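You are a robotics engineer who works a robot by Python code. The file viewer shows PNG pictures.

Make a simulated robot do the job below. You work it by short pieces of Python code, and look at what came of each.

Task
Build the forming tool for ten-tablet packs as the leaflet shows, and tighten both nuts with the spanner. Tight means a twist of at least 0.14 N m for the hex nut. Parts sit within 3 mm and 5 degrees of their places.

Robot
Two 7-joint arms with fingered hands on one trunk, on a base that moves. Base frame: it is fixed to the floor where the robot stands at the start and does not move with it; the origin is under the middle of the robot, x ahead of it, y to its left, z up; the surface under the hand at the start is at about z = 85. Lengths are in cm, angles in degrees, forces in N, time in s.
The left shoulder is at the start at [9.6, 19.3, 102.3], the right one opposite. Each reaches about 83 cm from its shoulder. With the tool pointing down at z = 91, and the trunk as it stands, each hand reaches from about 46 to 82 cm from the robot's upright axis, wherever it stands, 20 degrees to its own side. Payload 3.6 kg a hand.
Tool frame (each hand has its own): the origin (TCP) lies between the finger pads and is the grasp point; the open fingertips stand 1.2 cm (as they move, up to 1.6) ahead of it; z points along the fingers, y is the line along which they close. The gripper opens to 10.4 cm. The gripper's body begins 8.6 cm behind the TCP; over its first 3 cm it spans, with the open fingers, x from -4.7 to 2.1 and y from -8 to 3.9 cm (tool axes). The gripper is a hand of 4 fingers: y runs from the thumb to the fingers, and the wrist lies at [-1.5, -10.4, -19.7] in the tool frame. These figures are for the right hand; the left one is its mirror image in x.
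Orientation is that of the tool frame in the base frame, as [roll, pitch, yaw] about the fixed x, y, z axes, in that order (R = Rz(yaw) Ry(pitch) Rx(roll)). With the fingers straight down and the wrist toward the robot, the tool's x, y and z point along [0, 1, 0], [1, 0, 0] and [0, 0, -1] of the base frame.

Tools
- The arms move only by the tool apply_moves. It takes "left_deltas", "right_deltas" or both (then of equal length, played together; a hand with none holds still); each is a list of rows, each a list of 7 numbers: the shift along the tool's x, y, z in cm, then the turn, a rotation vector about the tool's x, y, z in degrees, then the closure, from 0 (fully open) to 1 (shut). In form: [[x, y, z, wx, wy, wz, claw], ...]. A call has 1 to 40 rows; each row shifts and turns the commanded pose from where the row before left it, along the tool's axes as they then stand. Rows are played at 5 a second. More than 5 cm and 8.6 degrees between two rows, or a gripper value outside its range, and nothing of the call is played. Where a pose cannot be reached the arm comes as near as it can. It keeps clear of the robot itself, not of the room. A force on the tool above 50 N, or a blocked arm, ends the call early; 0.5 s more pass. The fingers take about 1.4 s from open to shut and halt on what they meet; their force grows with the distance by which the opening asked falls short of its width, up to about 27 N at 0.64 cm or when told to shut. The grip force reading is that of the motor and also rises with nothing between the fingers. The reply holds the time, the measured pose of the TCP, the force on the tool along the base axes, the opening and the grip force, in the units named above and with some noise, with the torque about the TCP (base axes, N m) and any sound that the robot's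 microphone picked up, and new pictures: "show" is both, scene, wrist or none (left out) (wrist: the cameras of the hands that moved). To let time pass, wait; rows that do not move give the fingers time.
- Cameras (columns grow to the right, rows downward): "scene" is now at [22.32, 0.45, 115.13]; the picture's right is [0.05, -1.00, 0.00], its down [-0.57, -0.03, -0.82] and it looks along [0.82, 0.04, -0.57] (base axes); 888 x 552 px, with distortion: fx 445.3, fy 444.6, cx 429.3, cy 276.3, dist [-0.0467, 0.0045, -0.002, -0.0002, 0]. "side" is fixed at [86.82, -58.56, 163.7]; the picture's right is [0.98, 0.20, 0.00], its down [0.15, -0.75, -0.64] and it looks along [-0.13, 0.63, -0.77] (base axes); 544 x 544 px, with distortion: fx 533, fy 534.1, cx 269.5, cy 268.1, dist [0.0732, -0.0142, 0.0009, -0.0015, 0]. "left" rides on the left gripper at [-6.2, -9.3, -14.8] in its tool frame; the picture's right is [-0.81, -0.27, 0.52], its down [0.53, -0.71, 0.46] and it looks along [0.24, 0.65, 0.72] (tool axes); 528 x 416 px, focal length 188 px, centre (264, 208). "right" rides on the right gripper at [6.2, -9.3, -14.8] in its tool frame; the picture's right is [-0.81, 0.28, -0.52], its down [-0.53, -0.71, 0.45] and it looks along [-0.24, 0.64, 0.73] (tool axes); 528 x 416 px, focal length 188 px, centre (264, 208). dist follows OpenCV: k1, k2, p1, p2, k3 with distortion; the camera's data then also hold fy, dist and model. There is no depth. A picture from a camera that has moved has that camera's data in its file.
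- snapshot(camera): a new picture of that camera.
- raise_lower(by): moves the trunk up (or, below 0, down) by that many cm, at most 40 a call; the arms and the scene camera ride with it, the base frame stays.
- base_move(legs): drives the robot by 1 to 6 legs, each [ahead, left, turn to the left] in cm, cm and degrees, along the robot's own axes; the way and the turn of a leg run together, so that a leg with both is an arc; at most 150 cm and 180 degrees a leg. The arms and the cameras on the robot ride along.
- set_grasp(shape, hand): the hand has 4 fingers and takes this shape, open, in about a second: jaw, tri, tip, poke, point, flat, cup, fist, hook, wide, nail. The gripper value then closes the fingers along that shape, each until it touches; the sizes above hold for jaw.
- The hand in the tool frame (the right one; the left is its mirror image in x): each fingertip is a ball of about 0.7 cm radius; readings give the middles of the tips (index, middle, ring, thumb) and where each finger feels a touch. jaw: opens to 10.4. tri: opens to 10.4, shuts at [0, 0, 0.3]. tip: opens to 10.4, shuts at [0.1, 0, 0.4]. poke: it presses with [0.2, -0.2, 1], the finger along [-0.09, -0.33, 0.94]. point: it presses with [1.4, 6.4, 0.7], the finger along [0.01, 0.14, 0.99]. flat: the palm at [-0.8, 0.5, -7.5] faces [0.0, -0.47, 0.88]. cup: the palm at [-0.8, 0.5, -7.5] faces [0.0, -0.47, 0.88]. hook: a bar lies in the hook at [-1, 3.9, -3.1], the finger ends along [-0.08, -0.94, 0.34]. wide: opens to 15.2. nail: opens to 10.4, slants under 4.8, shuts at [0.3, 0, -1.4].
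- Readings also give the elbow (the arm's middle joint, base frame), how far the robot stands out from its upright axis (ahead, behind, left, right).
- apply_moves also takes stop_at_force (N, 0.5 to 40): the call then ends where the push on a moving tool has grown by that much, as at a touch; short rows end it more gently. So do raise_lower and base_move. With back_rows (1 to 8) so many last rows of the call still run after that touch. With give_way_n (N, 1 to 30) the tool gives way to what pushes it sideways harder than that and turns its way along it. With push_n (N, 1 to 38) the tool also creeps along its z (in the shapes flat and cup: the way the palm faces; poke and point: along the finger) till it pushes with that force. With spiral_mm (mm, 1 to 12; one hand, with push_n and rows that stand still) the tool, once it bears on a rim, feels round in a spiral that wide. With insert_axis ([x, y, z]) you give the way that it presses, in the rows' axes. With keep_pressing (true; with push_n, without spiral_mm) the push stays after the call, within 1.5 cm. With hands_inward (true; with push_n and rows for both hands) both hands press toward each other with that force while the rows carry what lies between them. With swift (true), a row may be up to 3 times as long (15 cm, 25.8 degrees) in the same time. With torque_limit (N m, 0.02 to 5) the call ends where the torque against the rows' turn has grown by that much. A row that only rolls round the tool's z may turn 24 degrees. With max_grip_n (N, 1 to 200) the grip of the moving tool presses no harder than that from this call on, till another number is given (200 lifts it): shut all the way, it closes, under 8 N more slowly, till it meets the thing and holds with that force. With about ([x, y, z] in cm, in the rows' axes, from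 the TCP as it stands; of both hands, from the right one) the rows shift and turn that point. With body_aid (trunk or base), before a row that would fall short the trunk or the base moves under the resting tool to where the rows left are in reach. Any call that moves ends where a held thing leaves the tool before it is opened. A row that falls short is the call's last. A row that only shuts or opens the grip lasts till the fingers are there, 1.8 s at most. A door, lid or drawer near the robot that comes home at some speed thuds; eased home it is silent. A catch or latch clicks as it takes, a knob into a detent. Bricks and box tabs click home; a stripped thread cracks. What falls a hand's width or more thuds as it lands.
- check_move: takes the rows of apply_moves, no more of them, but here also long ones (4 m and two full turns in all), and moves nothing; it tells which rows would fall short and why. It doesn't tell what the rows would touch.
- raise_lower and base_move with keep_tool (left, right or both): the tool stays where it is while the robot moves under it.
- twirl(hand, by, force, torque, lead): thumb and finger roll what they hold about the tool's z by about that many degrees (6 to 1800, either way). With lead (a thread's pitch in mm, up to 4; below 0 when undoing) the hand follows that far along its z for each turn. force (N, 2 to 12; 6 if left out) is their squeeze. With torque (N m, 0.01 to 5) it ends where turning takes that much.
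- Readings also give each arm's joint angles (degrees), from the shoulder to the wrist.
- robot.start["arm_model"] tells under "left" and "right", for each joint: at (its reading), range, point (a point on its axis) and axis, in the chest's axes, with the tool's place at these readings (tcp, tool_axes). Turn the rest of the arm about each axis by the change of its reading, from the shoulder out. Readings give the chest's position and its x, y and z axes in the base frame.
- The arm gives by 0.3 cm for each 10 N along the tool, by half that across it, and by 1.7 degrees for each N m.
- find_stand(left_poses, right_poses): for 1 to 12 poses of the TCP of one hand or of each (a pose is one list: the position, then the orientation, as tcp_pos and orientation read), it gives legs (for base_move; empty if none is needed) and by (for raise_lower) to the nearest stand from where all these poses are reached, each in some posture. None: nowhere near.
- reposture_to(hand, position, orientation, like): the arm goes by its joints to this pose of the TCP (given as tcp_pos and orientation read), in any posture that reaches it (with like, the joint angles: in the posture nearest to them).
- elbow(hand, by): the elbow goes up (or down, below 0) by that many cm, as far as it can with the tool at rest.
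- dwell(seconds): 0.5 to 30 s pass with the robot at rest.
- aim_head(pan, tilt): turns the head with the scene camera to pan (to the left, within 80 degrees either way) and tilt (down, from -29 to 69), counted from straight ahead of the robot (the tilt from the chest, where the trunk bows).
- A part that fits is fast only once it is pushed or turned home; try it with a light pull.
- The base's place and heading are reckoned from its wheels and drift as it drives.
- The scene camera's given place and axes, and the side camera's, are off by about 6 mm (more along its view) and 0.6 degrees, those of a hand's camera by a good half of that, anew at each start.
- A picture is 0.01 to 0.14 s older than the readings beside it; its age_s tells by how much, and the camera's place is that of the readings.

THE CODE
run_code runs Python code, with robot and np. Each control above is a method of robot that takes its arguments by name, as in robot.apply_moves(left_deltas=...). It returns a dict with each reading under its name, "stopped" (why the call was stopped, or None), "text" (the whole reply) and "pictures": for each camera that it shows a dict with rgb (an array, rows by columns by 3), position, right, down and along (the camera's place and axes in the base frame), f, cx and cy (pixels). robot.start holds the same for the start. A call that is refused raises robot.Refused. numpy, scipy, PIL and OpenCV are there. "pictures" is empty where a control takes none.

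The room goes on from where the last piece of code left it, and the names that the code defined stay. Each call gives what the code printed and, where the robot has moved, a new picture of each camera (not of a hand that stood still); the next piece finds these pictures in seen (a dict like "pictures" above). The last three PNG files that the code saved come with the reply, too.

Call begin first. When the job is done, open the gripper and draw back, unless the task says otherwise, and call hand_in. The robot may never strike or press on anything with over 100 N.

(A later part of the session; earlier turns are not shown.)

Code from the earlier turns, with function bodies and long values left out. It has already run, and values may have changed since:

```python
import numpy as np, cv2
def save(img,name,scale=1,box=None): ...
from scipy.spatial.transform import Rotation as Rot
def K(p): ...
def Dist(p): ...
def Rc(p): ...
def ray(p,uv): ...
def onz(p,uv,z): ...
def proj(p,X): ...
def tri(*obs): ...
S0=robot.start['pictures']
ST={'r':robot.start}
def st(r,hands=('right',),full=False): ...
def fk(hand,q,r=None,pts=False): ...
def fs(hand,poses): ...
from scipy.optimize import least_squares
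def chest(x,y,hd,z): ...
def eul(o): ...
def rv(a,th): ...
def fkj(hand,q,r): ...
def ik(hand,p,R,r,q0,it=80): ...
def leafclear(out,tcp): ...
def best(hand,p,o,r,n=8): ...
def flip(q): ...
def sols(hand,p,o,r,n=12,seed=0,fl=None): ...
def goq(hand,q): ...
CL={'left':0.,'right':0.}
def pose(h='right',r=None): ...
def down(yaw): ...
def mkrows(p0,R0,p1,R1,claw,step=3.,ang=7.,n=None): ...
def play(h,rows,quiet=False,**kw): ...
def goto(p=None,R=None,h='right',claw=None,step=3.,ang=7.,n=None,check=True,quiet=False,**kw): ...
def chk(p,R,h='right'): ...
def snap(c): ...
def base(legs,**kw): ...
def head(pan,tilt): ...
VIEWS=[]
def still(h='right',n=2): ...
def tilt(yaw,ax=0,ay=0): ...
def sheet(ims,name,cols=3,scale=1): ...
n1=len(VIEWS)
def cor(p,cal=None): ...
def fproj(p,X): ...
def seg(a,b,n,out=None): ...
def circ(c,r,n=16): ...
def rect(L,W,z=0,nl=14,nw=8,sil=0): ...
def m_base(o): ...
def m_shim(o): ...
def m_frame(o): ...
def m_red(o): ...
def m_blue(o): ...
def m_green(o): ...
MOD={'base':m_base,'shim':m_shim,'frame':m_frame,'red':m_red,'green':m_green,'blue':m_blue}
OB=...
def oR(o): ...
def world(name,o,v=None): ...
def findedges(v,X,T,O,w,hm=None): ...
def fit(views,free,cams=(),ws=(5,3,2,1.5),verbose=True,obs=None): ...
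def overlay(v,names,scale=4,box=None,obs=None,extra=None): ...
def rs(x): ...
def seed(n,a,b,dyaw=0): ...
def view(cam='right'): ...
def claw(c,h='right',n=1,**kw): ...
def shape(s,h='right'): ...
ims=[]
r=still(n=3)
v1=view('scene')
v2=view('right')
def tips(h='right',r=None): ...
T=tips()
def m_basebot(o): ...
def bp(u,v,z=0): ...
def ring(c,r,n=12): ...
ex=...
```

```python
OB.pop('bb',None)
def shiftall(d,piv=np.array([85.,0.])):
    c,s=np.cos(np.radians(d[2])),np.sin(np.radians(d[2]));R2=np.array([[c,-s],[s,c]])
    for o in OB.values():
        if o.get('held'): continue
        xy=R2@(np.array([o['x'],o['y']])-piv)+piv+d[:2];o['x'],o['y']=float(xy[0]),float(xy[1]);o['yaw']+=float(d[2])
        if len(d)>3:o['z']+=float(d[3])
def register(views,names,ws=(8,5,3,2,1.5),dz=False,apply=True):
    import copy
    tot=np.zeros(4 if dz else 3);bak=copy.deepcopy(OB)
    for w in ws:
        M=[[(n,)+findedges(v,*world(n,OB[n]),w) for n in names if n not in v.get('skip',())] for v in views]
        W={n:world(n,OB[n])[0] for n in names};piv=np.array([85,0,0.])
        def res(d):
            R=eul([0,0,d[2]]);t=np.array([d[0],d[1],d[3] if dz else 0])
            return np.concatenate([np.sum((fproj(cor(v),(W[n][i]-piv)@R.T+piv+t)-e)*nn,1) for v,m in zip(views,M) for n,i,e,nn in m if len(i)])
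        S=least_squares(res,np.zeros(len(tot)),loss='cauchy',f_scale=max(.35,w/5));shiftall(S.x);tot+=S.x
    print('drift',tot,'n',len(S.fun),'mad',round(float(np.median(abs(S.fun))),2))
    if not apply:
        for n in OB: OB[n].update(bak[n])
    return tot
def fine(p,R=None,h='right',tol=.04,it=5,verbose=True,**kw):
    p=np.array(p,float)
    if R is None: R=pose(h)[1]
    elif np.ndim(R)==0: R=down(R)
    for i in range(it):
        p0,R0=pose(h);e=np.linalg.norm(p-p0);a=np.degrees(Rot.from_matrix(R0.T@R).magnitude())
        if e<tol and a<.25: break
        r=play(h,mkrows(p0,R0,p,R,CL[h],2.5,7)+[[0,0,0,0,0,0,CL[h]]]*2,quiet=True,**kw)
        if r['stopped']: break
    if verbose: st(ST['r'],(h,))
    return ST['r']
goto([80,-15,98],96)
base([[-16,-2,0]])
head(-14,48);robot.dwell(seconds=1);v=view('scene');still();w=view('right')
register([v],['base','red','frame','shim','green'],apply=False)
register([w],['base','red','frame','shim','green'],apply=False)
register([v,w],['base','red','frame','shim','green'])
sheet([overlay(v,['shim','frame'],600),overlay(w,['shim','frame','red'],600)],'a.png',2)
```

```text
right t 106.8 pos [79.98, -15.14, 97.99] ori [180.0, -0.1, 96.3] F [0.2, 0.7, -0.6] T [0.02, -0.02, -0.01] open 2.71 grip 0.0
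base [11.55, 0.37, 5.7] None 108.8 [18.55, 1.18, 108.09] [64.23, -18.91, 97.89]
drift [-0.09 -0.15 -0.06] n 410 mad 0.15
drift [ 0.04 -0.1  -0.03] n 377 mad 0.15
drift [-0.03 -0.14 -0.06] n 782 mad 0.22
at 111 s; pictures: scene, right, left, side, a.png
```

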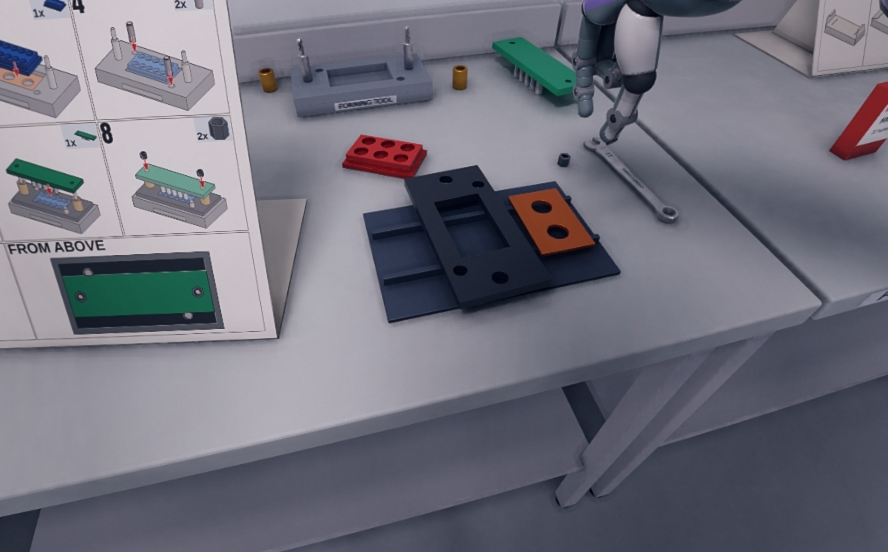

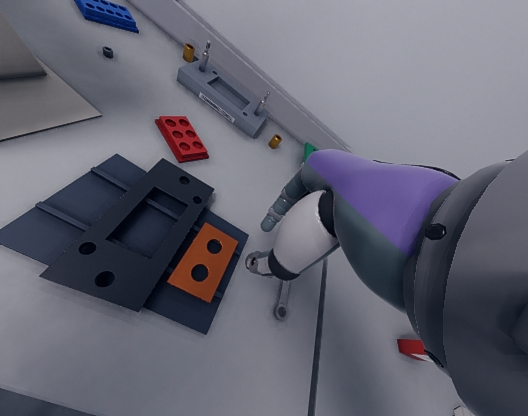

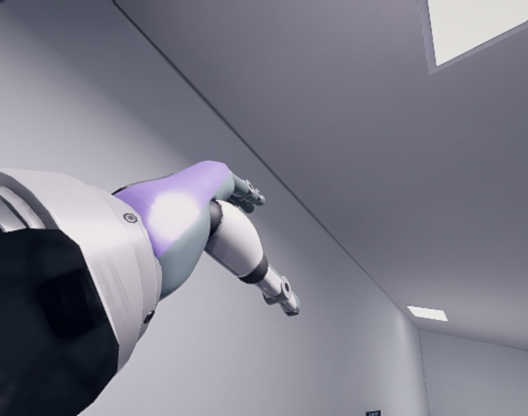

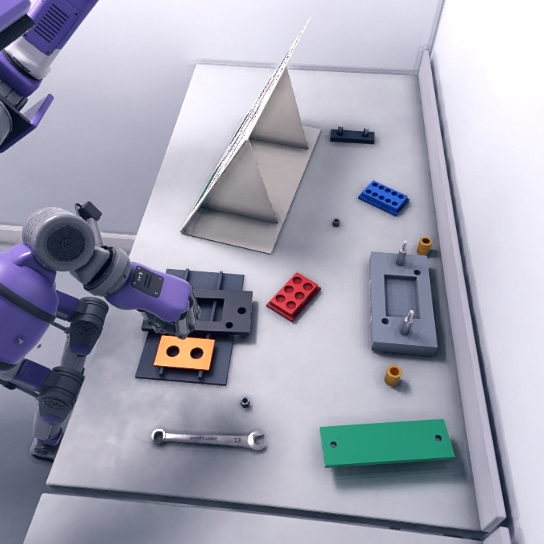

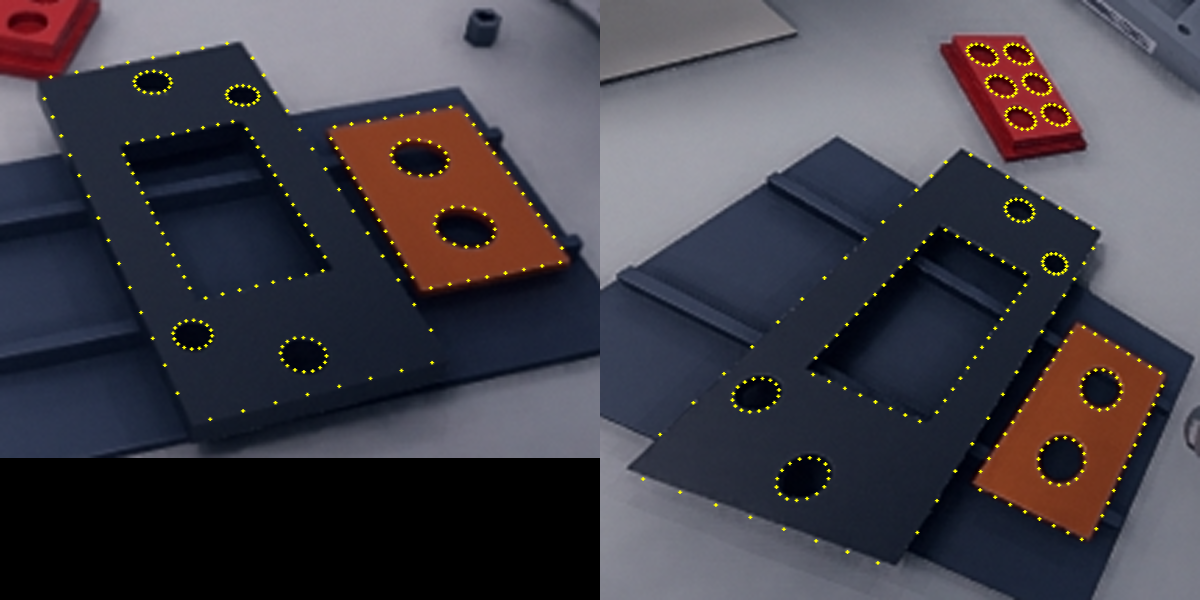

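```python
def oc(n): o=OB[n];return np.array([o['x'],o['y'],o['z']])
def around(v,X,half=60,size=700,names=(),extra=None):
    c=fproj(cor(v),np.atleast_2d(X)).mean(0);H,W=v['rgb'].shape[:2]
    x0=int(np.clip(c[0]-half,0,W-2*half));y0=int(np.clip(c[1]-half,0,H-2*half))
    return overlay(v,list(names),size,box=(x0,y0,x0+2*half,y0+2*half),extra=X if extra is None else extra)
def look2(X,names=(),half=60,extra=None,h='right',name='a.png',side=False):
    vs=[view('scene'),view(h)]+([view('side')] if side else [])
    sheet([around(v,X,half if v['cam']!='side' else half//2,700 if not side else 600,names,extra) for v in vs],name,3 if side else 2);return vs
c=oc('shim');yaw=OB['shim']['yaw']+90
goto([c[0],c[1],91],yaw)
fine([c[0],c[1],88.4],yaw)
print(ST['r']['right_fingertips'],tips()[[0,3]])
vs=look2(tips()[[0,3]]-[0,0,.4],['shim'])
register(vs[1:],['red','frame','shim'],apply=False)
```

```text
right t 112.5 pos [64.08, -16.42, 91.09] ori [-179.9, 0.1, 95.6] F [0.3, 0.5, -0.3] T [0.01, -0.01, -0.02] open 2.71 grip 0.0
right t 116.2 pos [64.11, -16.65, 88.45] ori [-179.9, -0.1, 95.2] F [-0.2, 0.0, -0.6] T [0.02, 0.04, 0.0] open 2.71 grip 0.0
[[0.02, 2.04, 0.27], [-0.93, -0.4, -4.73], [-2.52, -0.72, -5.49], [0.04, -2.06, 0.34]] [[ 66.14 -16.44  88.18]
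 [ 62.05 -16.8   88.11]]
drift [ 0.09  0.04 -0.02] n 247 mad 0.33
at 116 s; pictures: scene, right, side, a.png
```

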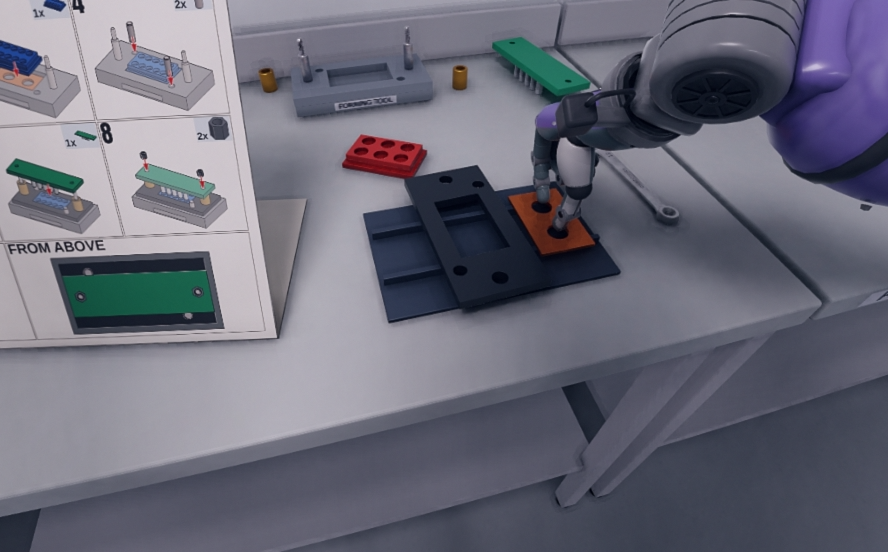

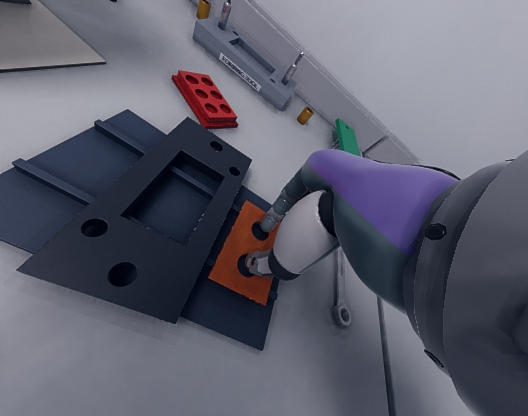

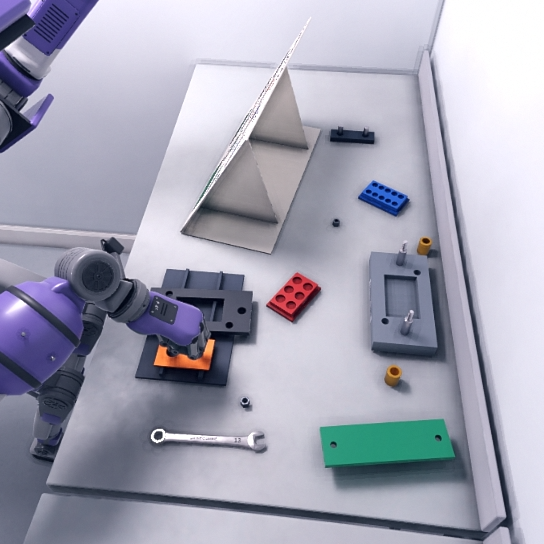

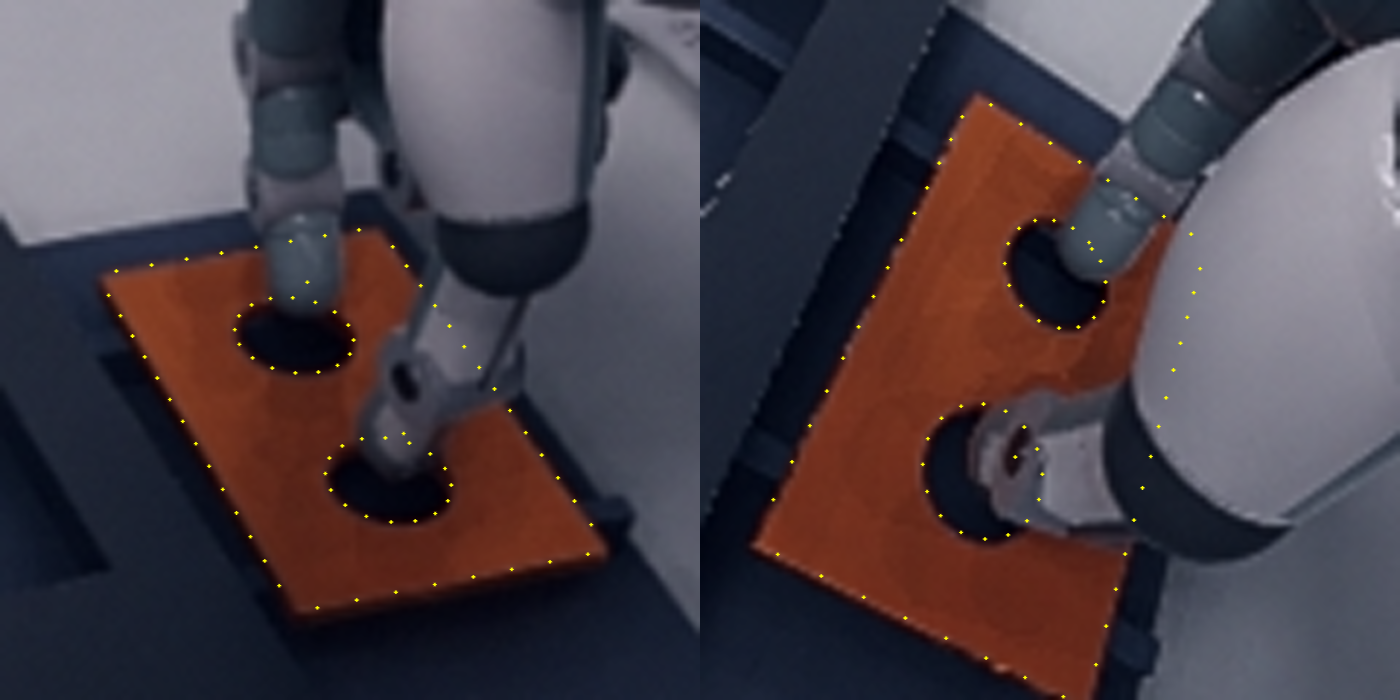

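```python
r=goto([c[0]+.04,c[1]+.02,87.2],yaw,step=.2,stop_at_force=2.5)
if not r['stopped']:
    r=claw(1,max_grip_n=7);r=still(n=3);st(r,full=True)
    p0=pose()[0];r=goto(p0+[0,0,2.5],step=.5);still();st(ST['r']);print(ST['r']['right_fingertips'])
vs=look2(pose()[0],['shim'])
```

```text
right t 118.1 pos [64.25, -16.53, 87.1] ori [-179.9, -0.1, 95.2] F [-0.7, 0.5, 0.2] T [0.01, -0.04, -0.01] open 2.64 grip 0.0
right t 119.4 pos [64.24, -16.53, 87.06] ori [-179.9, 0.0, 95.2] F [0.1, -0.8, 0.6] T [0.02, 0.03, -0.01] open 1.25 grip 7.4
time: 120.3
left_tcp_pos: [50.85, 19.32, 167.81]
left_orientation: [80.8, 31.9, 11.2]
left_force: [0.2, 0.5, 0.5]
left_mean force: [0.07, 0.04, 0.36]
left_ft_torque: [0.03, 0.02, -0.02]
left_opening: 10.38
left_grip_force: 0.0
left_shape: jaw
left_fingertips: [[-0.56, 5.79, 0.38], [1.16, 5.86, 0.44], [2.82, 5.96, 0.01], [-0.04, -5.93, 0.16]]
left_joint angles: [161.0, 14.7, 0.2, 53.8, 69.8, -60.3, 37.6]
left_elbow: [40.01, 30.26, 127.19]
right_tcp_pos: [64.25, -16.54, 87.06]
right_orientation: [-179.9, 0.0, 95.2]
right_force: [-0.5, -0.6, 0.2]
right_mean force: [-0.49, -0.41, 0.32]
right_ft_torque: [-0.01, -0.01, -0.02]
right_opening: 1.24
right_grip_force: 6.5
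right_shape: tip
right_fingertips: [[0.09, 1.3, 0.5], [-0.84, -0.29, -5.82], [-2.5, -0.49, -6.45], [0.01, -1.57, 0.26]]
right_touch: [[0.11, 0.79, 0.39], -, -, [0.01, -1.02, 0.33]]
right_joint angles: [109.0, 66.4, -72.2, 127.4, 55.2, -78.2, 61.8]
right_elbow: [39.27, -43.7, 103.76]
right joints allow a turn about the tool's z of: [130.0, -220.0]
trunk travel left (down, up): [-29.9, 23.7]
robot x, y, heading: [11.54, 0.37, 5.7]
stands out: [55.0, 28.5, 39.6, 53.6]
chest position: [18.69, 1.07, 107.89]
chest axes: [[0.8215, 0.0801, -0.5645], [-0.0971, 0.9953, 0.0], [0.5619, 0.0548, 0.8254]]
head pan, tilt: [-14.1, 48.1]
right t 121.6 pos [64.28, -16.48, 89.73] ori [-179.9, 0.0, 95.2] F [-0.9, -0.5, -1.6] T [-0.02, 0.0, 0.01] open 1.24 grip 7.3
right t 122.1 pos [64.29, -16.47, 89.7] ori [-179.9, 0.0, 95.2] F [0.3, 0.4, -1.4] T [-0.01, -0.01, -0.01] open 1.24 grip 7.0
[[0.09, 1.3, 0.5], [-0.83, -0.19, -5.94], [-2.51, -0.46, -6.66], [0.01, -1.57, 0.26]]
at 122 s; pictures: scene, right, side, a.png
```

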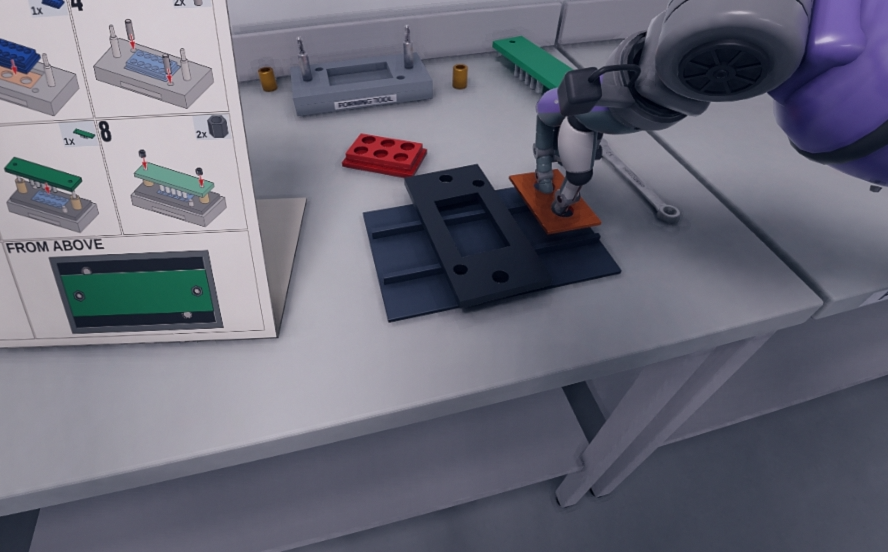

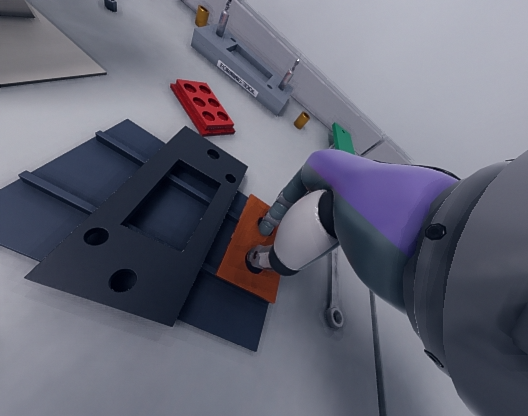

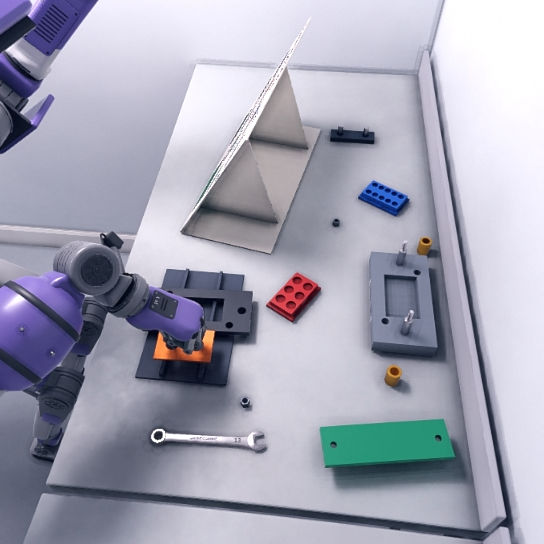

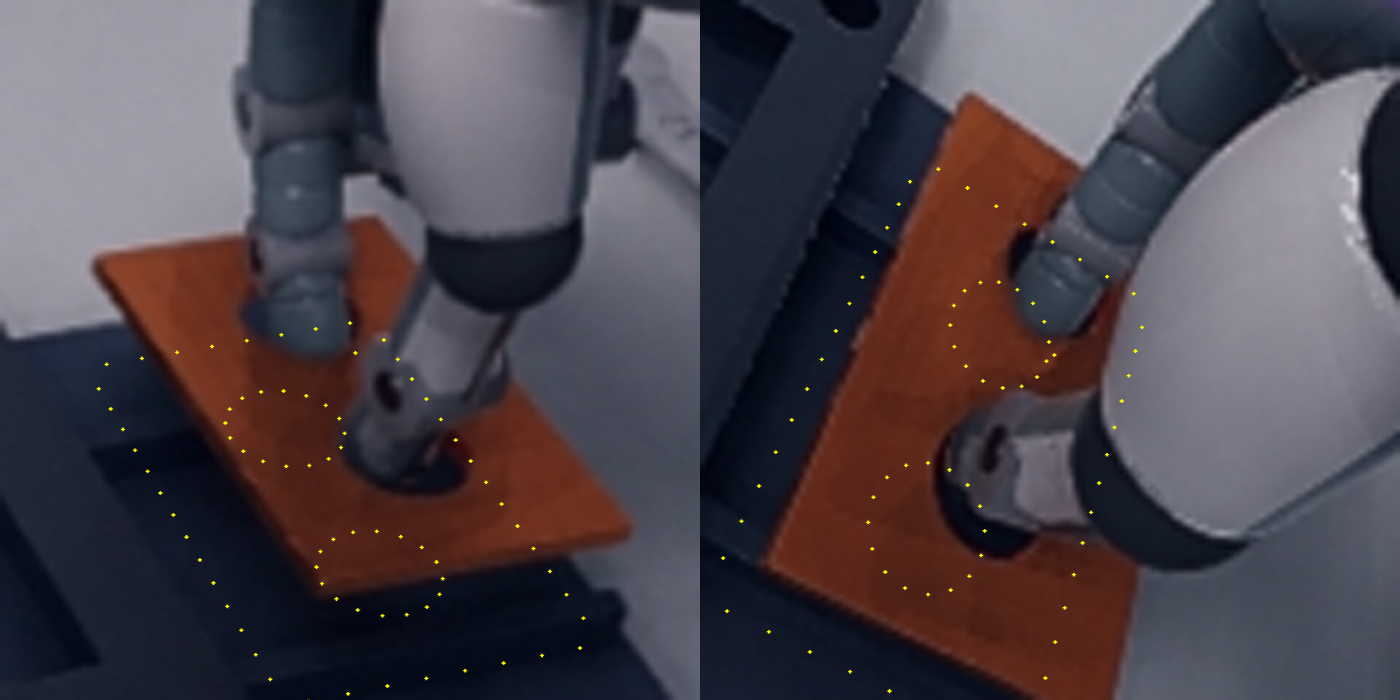

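```python
def tohand(n,h='right',p=None,R=None):
    if p is None: p,R=pose(h)
    o=OB[n];t=R.T@(oc(n)-p);e=Rot.from_matrix(R.T@oR(o)).as_euler('xyz',degrees=True)
    o.update(x=float(t[0]),y=float(t[1]),z=float(t[2]),roll=float(e[0]),pitch=float(e[1]),yaw=float(e[2]),held=h)
def inworld(n):
    o=OB[n];p,R=pose(o['held']);return p+R@oc(n),Rot.from_matrix(R@oR(o)).as_euler('xyz',degrees=True)
def release(n):
    t,e=inworld(n);o=OB[n];o.update(x=float(t[0]),y=float(t[1]),z=float(t[2]),roll=0.,pitch=0.,yaw=float(e[2]));o.pop('held')
def toolfor(n,t,yaw):
    o=OB[n];R=eul([0,0,yaw])@oR(o).T;return np.array(t)-R@oc(n),R
tohand('shim',p=np.array([64.25,-16.54,87.06]),R=down(95.2));print(OB['shim'])
P6=['x','y','z','roll','pitch','yaw']
fit(vs,{'shim':P6},ws=(4,3,2,1.5));print(inworld('shim'))
sheet([overlay(v,['shim'],700) for v in vs],'a.png',2)
goto([64.3,-16.5,100],step=1.5)
for s in [(29,2,25,108),(30,2,28,108),(31,0,30,108)]:
    for z in (88,97):
        b=best('right',[98.85,1.3,z],[180,0,185.4],chest(*s),6);print(s,z,None if b is None else (b[0],b[1].round(),b[2][3].round()))
```

```text
{'x': -0.04420958908064801, 'y': -0.13328444925025704, 'z': 0.4671710176230164, 'yaw': 89.68524192126701, 'L': 9.126175071760363, 'W': 5.744712656991257, 'a': 2.000862246835097, 'r': 1.0754841569124338, 'roll': 180.0, 'pitch': 0.0, 'held': 'right'}
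views n/mad [(45, 0.19), (18, 0.25)]
shim {'x': 0.08, 'y': -0.2, 'z': 0.5, 'yaw': 89.06, 'L': 9.13, 'W': 5.74, 'a': 2.0, 'r': 1.08, 'roll': 183.73, 'pitch': -2.1, 'held': 'right'}
(array([ 64.08, -16.41,  89.2 ]), array([3.74, 2.2 , 6.14]))
right t 123.9 pos [64.19, -16.51, 99.96] ori [-179.9, 0.0, 95.3] F [-0.4, 0.1, -1.4] T [-0.01, 0.01, -0.01] open 1.24 grip 6.5
(29, 2, 25, 108) 88 (array([26.5, 29.6, 35.8, 35.7]), array([ 131.,   47., -103.,   52.,  134.,  -73.,  -72.]), array([ 75., -21., 109.]))
(29, 2, 25, 108) 97 (array([26.3, 28.6, 34.7, 33.2]), array([ 139.,   44., -100.,   47.,  132.,  -83.,  -68.]), array([ 75., -20., 113.]))
(30, 2, 28, 108) 88 (array([26.1, 31. , 35.8, 35.7]), array([ 133.,   54., -105.,   61.,  133.,  -70.,  -69.]), array([ 76., -22., 109.]))
(30, 2, 28, 108) 97 (array([26.1, 30.2, 34.6, 33.2]), array([ 142.,   52., -102.,   56.,  131.,  -81.,  -64.]), array([ 76., -22., 113.]))
(31, 0, 30, 108) 88 (array([27.1, 32.4, 35.8, 35.7]), array([ 135.,   57., -106.,   66.,  132.,  -67.,  -66.]), array([ 77., -24., 110.]))
(31, 0, 30, 108) 97 (array([27. , 31.9, 34.7, 33.2]), array([ 143.,   55., -103.,   63.,  130.,  -78.,  -60.]), array([ 77., -24., 113.]))
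at 124 s; pictures: scene, right, side, a.png
```

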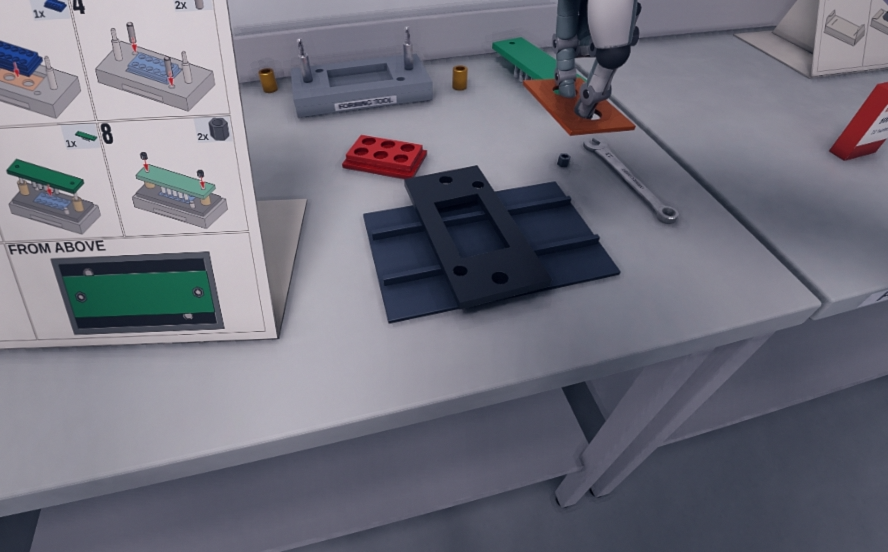

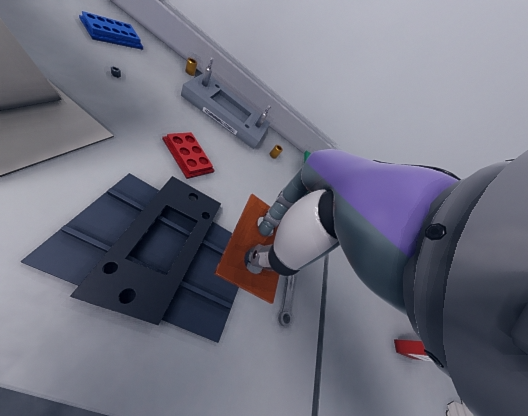

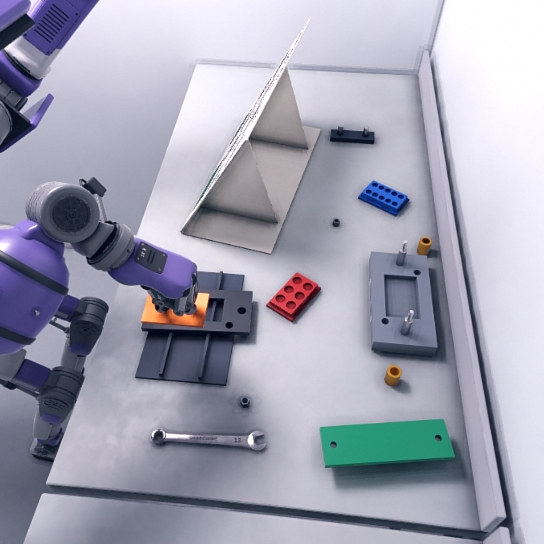

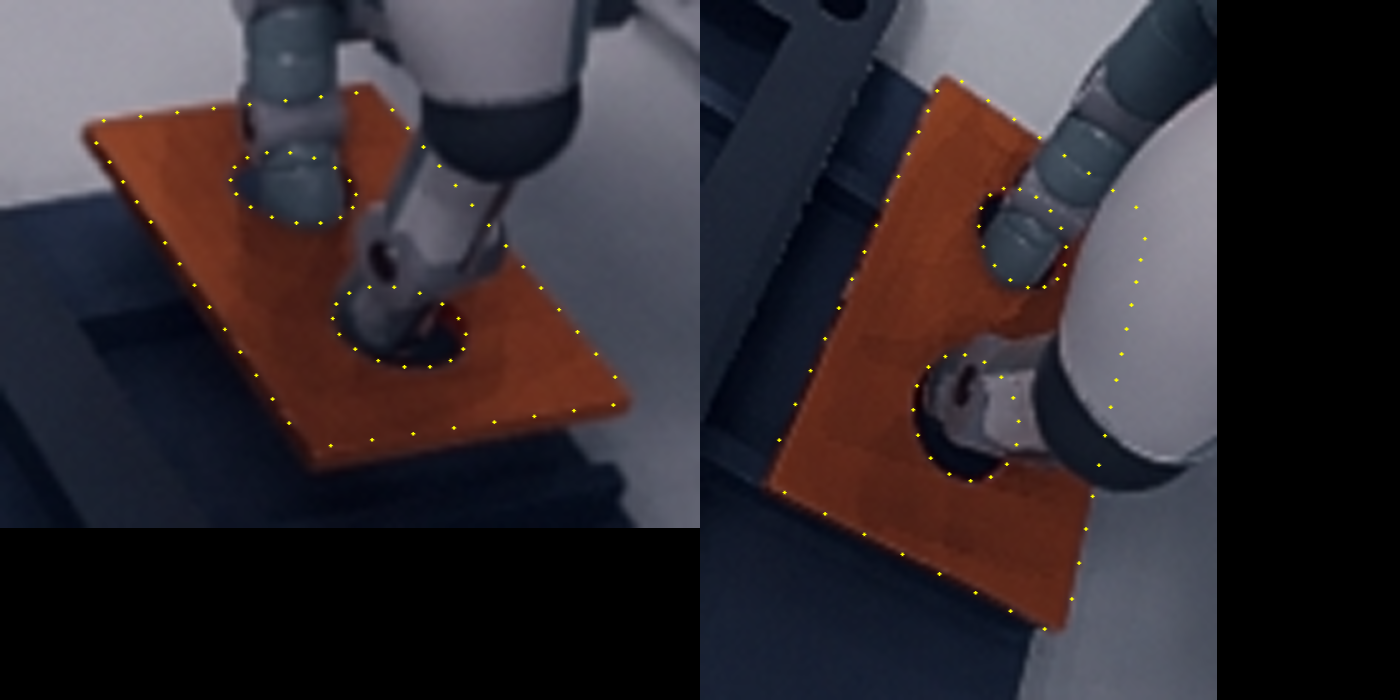

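```python
def stand(x,y,hd,turnfirst=True,**kw):
    x0,y0,h0=ST['r']['robot x, y, heading'];legs=[]
    a=np.radians(hd if turnfirst else h0);dx,dy=x-x0,y-y0
    tr=[float(dx*np.cos(a)+dy*np.sin(a)),float(-dx*np.sin(a)+dy*np.cos(a)),0.]
    tn=[[0.,0.,float(hd-h0)]] if abs(hd-h0)>.5 else []
    return base(tn+[tr] if turnfirst else [tr]+tn,**kw)
goto([65,-28,102],140,step=1.5,ang=5)
stand(28,1,25)
st(ST['r'])
p=head(-28,42)
```

```text
right t 126.2 pos [65.08, -27.91, 102.04] ori [-179.9, 0.3, 140.1] F [0.2, 0.6, -1.2] T [-0.02, -0.01, 0.02] open 1.24 grip 7.3
base [27.99, 1.3, 24.8] None 129.2 [34.26, 3.95, 108.16] [87.9, -8.03, 102.07]
right t 129.2 pos [87.9, -8.03, 102.07] ori [179.8, -0.1, 159.5] F [-0.1, -0.2, -1.4] T [-0.02, -0.04, 0.0] open 1.24 grip 6.6
at 130 s; pictures: scene, right, left, side
```

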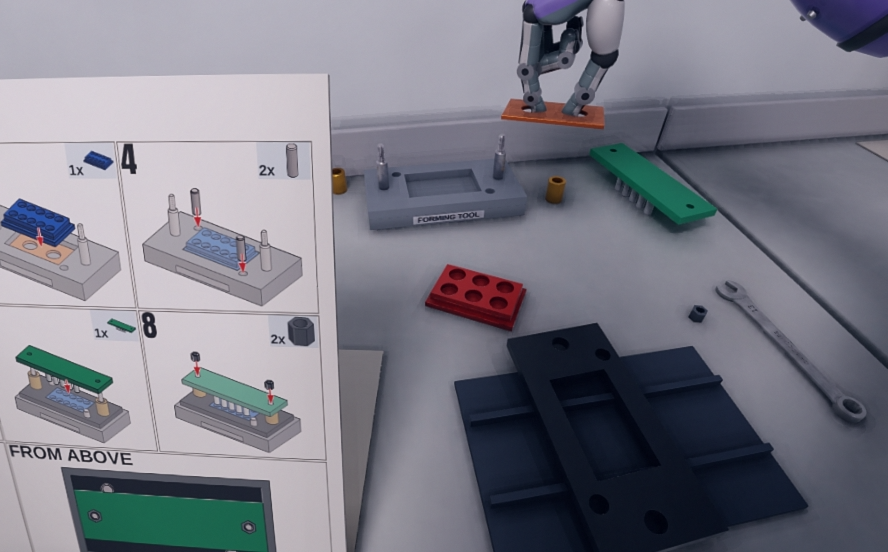

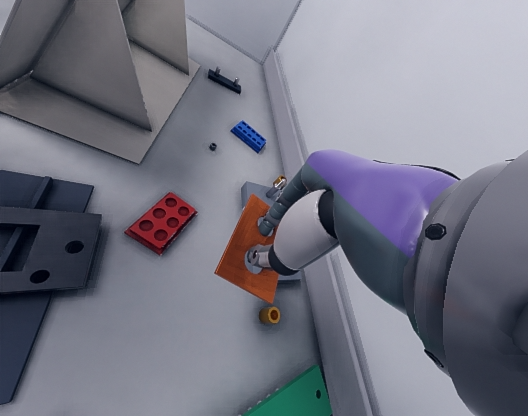

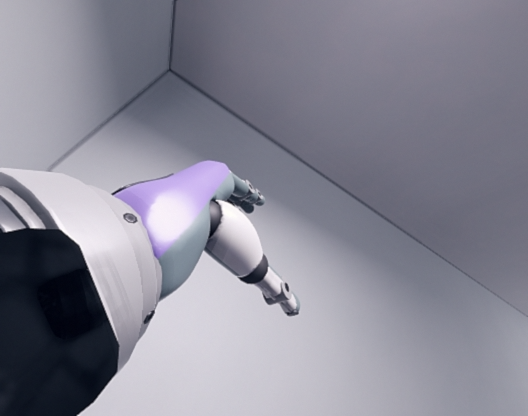

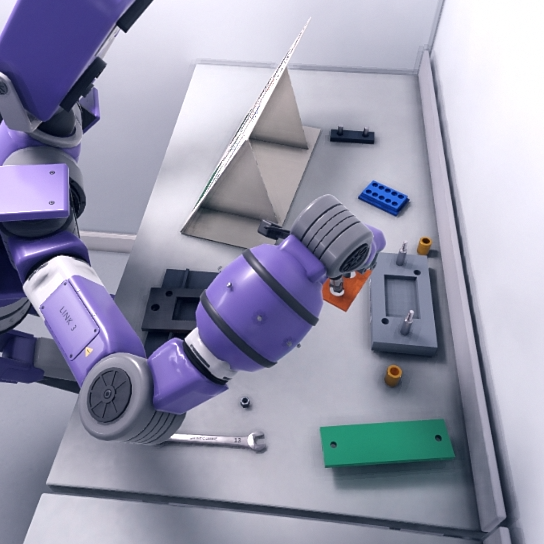

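```python
robot.dwell(seconds=.5);still();v=view('scene');w=view('right')
register([v],['base','red','frame','green'])
register([w],['red','frame'],apply=False)
fit([v,w],{'shim':P6},ws=(4,3,2,1.5));print(inworld('shim'))
s0=dict(S0['side']);s0['cam']='side'
print('upstand foot',onz(cor(v),(560,161),85),onz(cor(v),(800,148),85))
ex=np.array([bp(u,-d,z) for u in np.linspace(-20,40,25) for d,z in ((6.5,-2.75),(7,2.2),(9,2.2))])
sheet([overlay(v,[],1000,box=(330,60,888,260),extra=ex),overlay(w,[],1000,box=(180,0,420,200),extra=ex)],'a.png',1)
save(s0['rgb'],'b.png',4,(380,20,544,544))
```

```text
drift [-0.08  0.3   0.22] n 355 mad 0.1
drift [0.09 0.02 0.01] n 147 mad 0.11
views n/mad [(51, 0.23), (25, 0.41)]
shim {'x': -0.18, 'y': -0.01, 'z': 0.68, 'yaw': 89.39, 'L': 9.13, 'W': 5.74, 'a': 2.0, 'r': 1.08, 'roll': 185.3, 'pitch': -1.42, 'held': 'right'}
(array([ 88.11,  -8.07, 101.36]), array([ 5.4 ,  1.22, 70.11]))
upstand foot [108.35 -17.43  85.  ] [110.59 -58.94  85.  ]
at 131 s; pictures: scene, side, a.png
```

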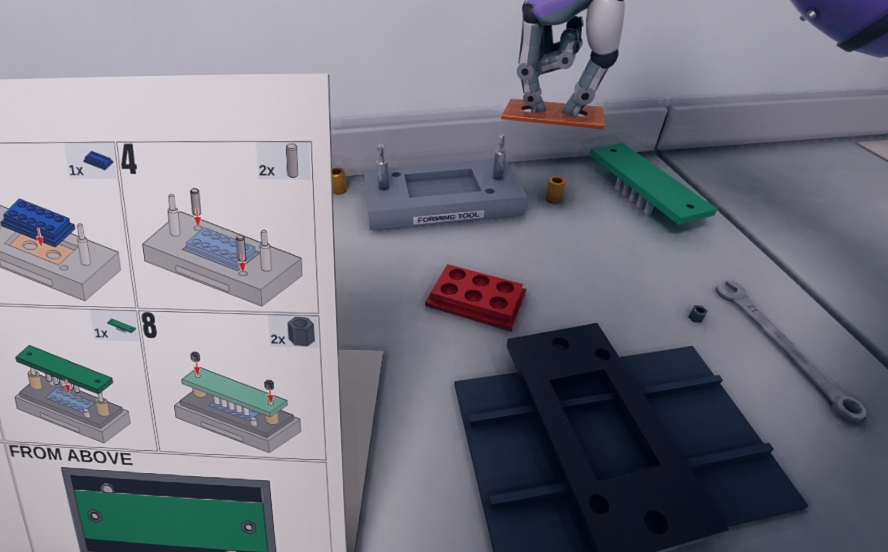

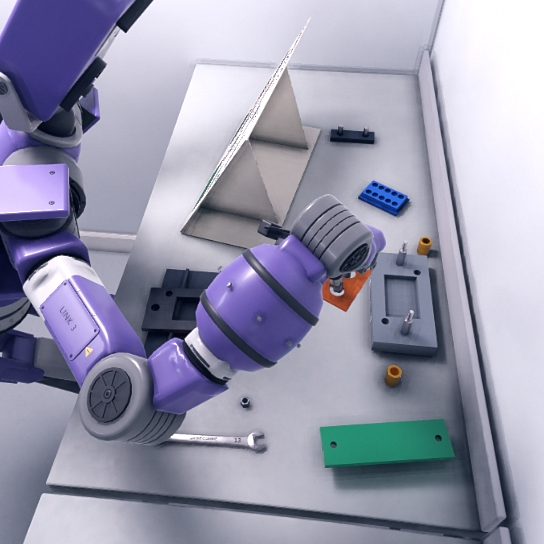

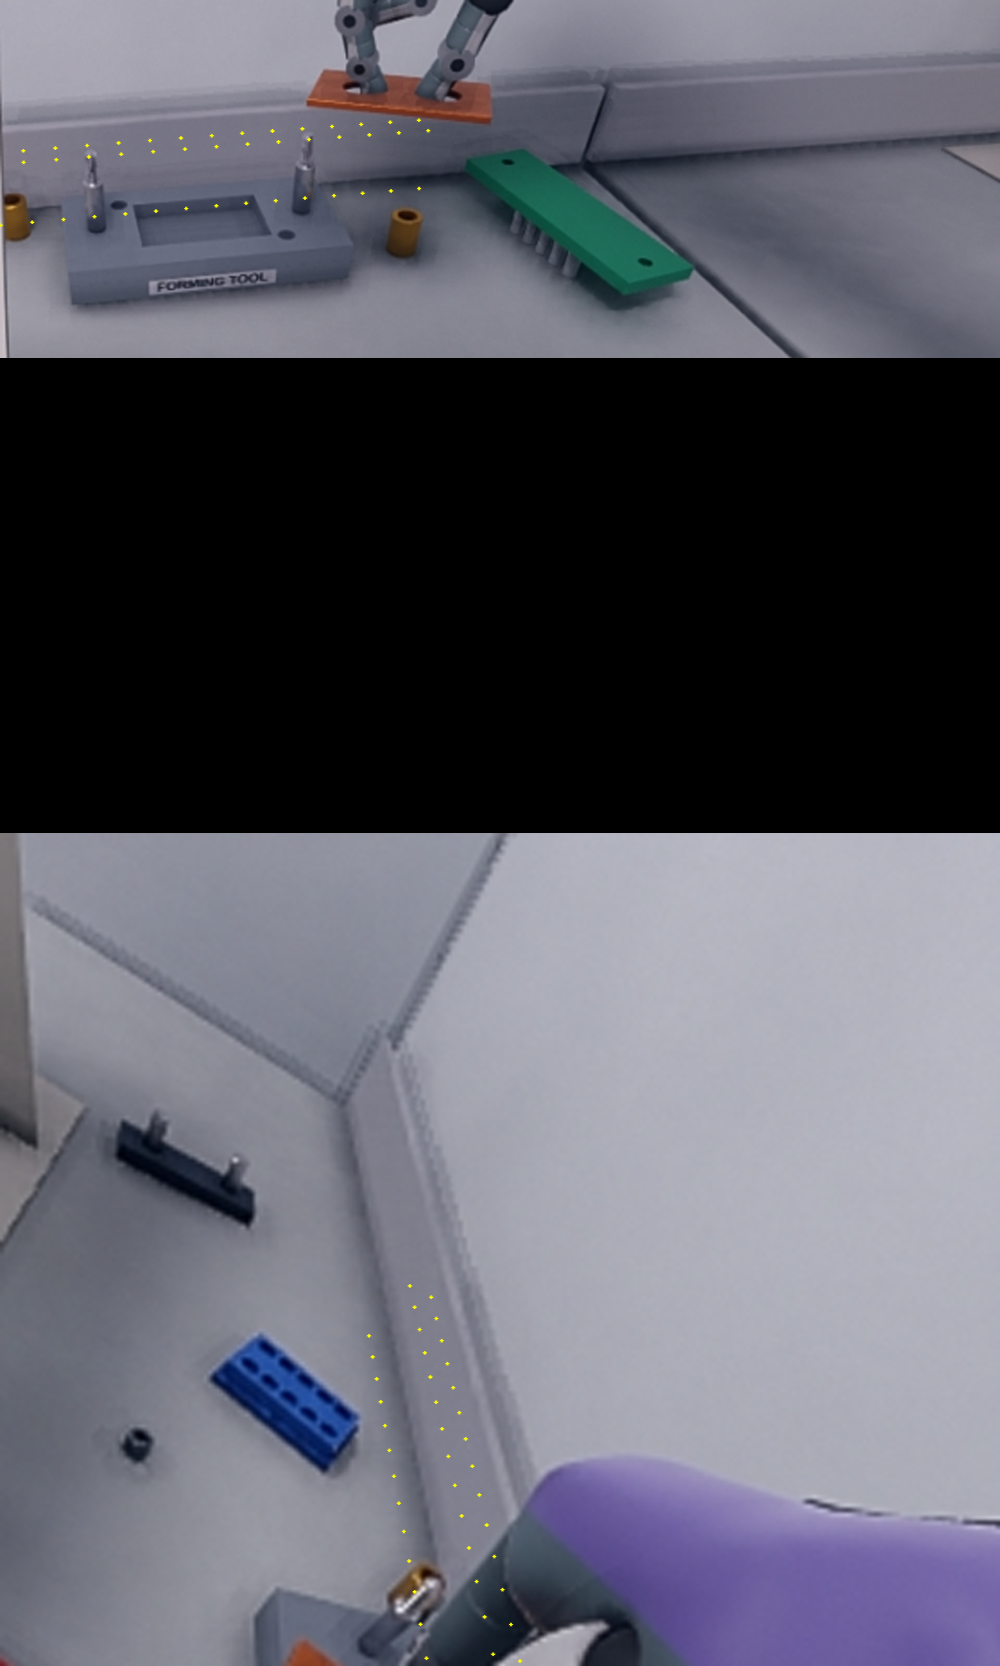

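```python
yb=OB['base']['yaw']
P,R=toolfor('shim',bp(0,0,1.6),yb);print(P,Rot.from_matrix(R).as_euler('xyz',degrees=True))
c=chk(P+[0,0,8],R)
if 'every row' in c['text']:
    goto(P+[0,0,8],R,step=1.5,ang=4);print(ST['r']['right_joint angles'])
    chk(P-[0,0,2.5],R)
    goto(P,R,step=1,stop_at_force=4);fine(P,R)
head(-32,40);robot.dwell(seconds=.5);still()
vs=look2(bp(0,0,1),['shim','base'],90)
```

```text
[98.51  1.61 90.01] [ 178.52    5.29 -174.98]
every row is in reach
right fingertips at the last pose, as now bent (base frame): [[98.3, 2.9, 97.6], [98.7, 1.3, 103.9], [100.4, 1.2, 104.8], [98.5, 0.1, 97.6]]
STOPPED: stopped in row 10 (right hand): the held thing left the tool; the commanded pose is now the measured one
right t 133.9 pos [97.97, 1.02, 98.14] ori [178.6, 5.1, -176.1] F [0.0, -0.1, -0.1] T [0.02, 0.0, 0.02] open 0.02 grip 0.6
[119.5, 45.0, -54.5, 56.8, 99.6, -90.6, -57.7]
every row is in reach
right fingertips at the last pose, as now bent (base frame): [[98.3, 2.4, 87.1], [98.8, 1.2, 92.3], [100.5, 1.1, 93.3], [98.5, 0.8, 87.2]]
right t 137.7 pos [98.33, 1.68, 89.91] ori [178.7, 4.9, -175.1] F [0.4, 0.5, 0.2] T [0.02, 0.01, -0.03] open 0.0 grip 6.9
right t 141.2 pos [98.5, 1.69, 89.74] ori [178.3, 5.6, -175.0] F [0.4, 0.1, 0.5] T [-0.01, 0.0, 0.03] open 0.0 grip 6.9
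at 143 s; pictures: scene, right, side, a.png
```

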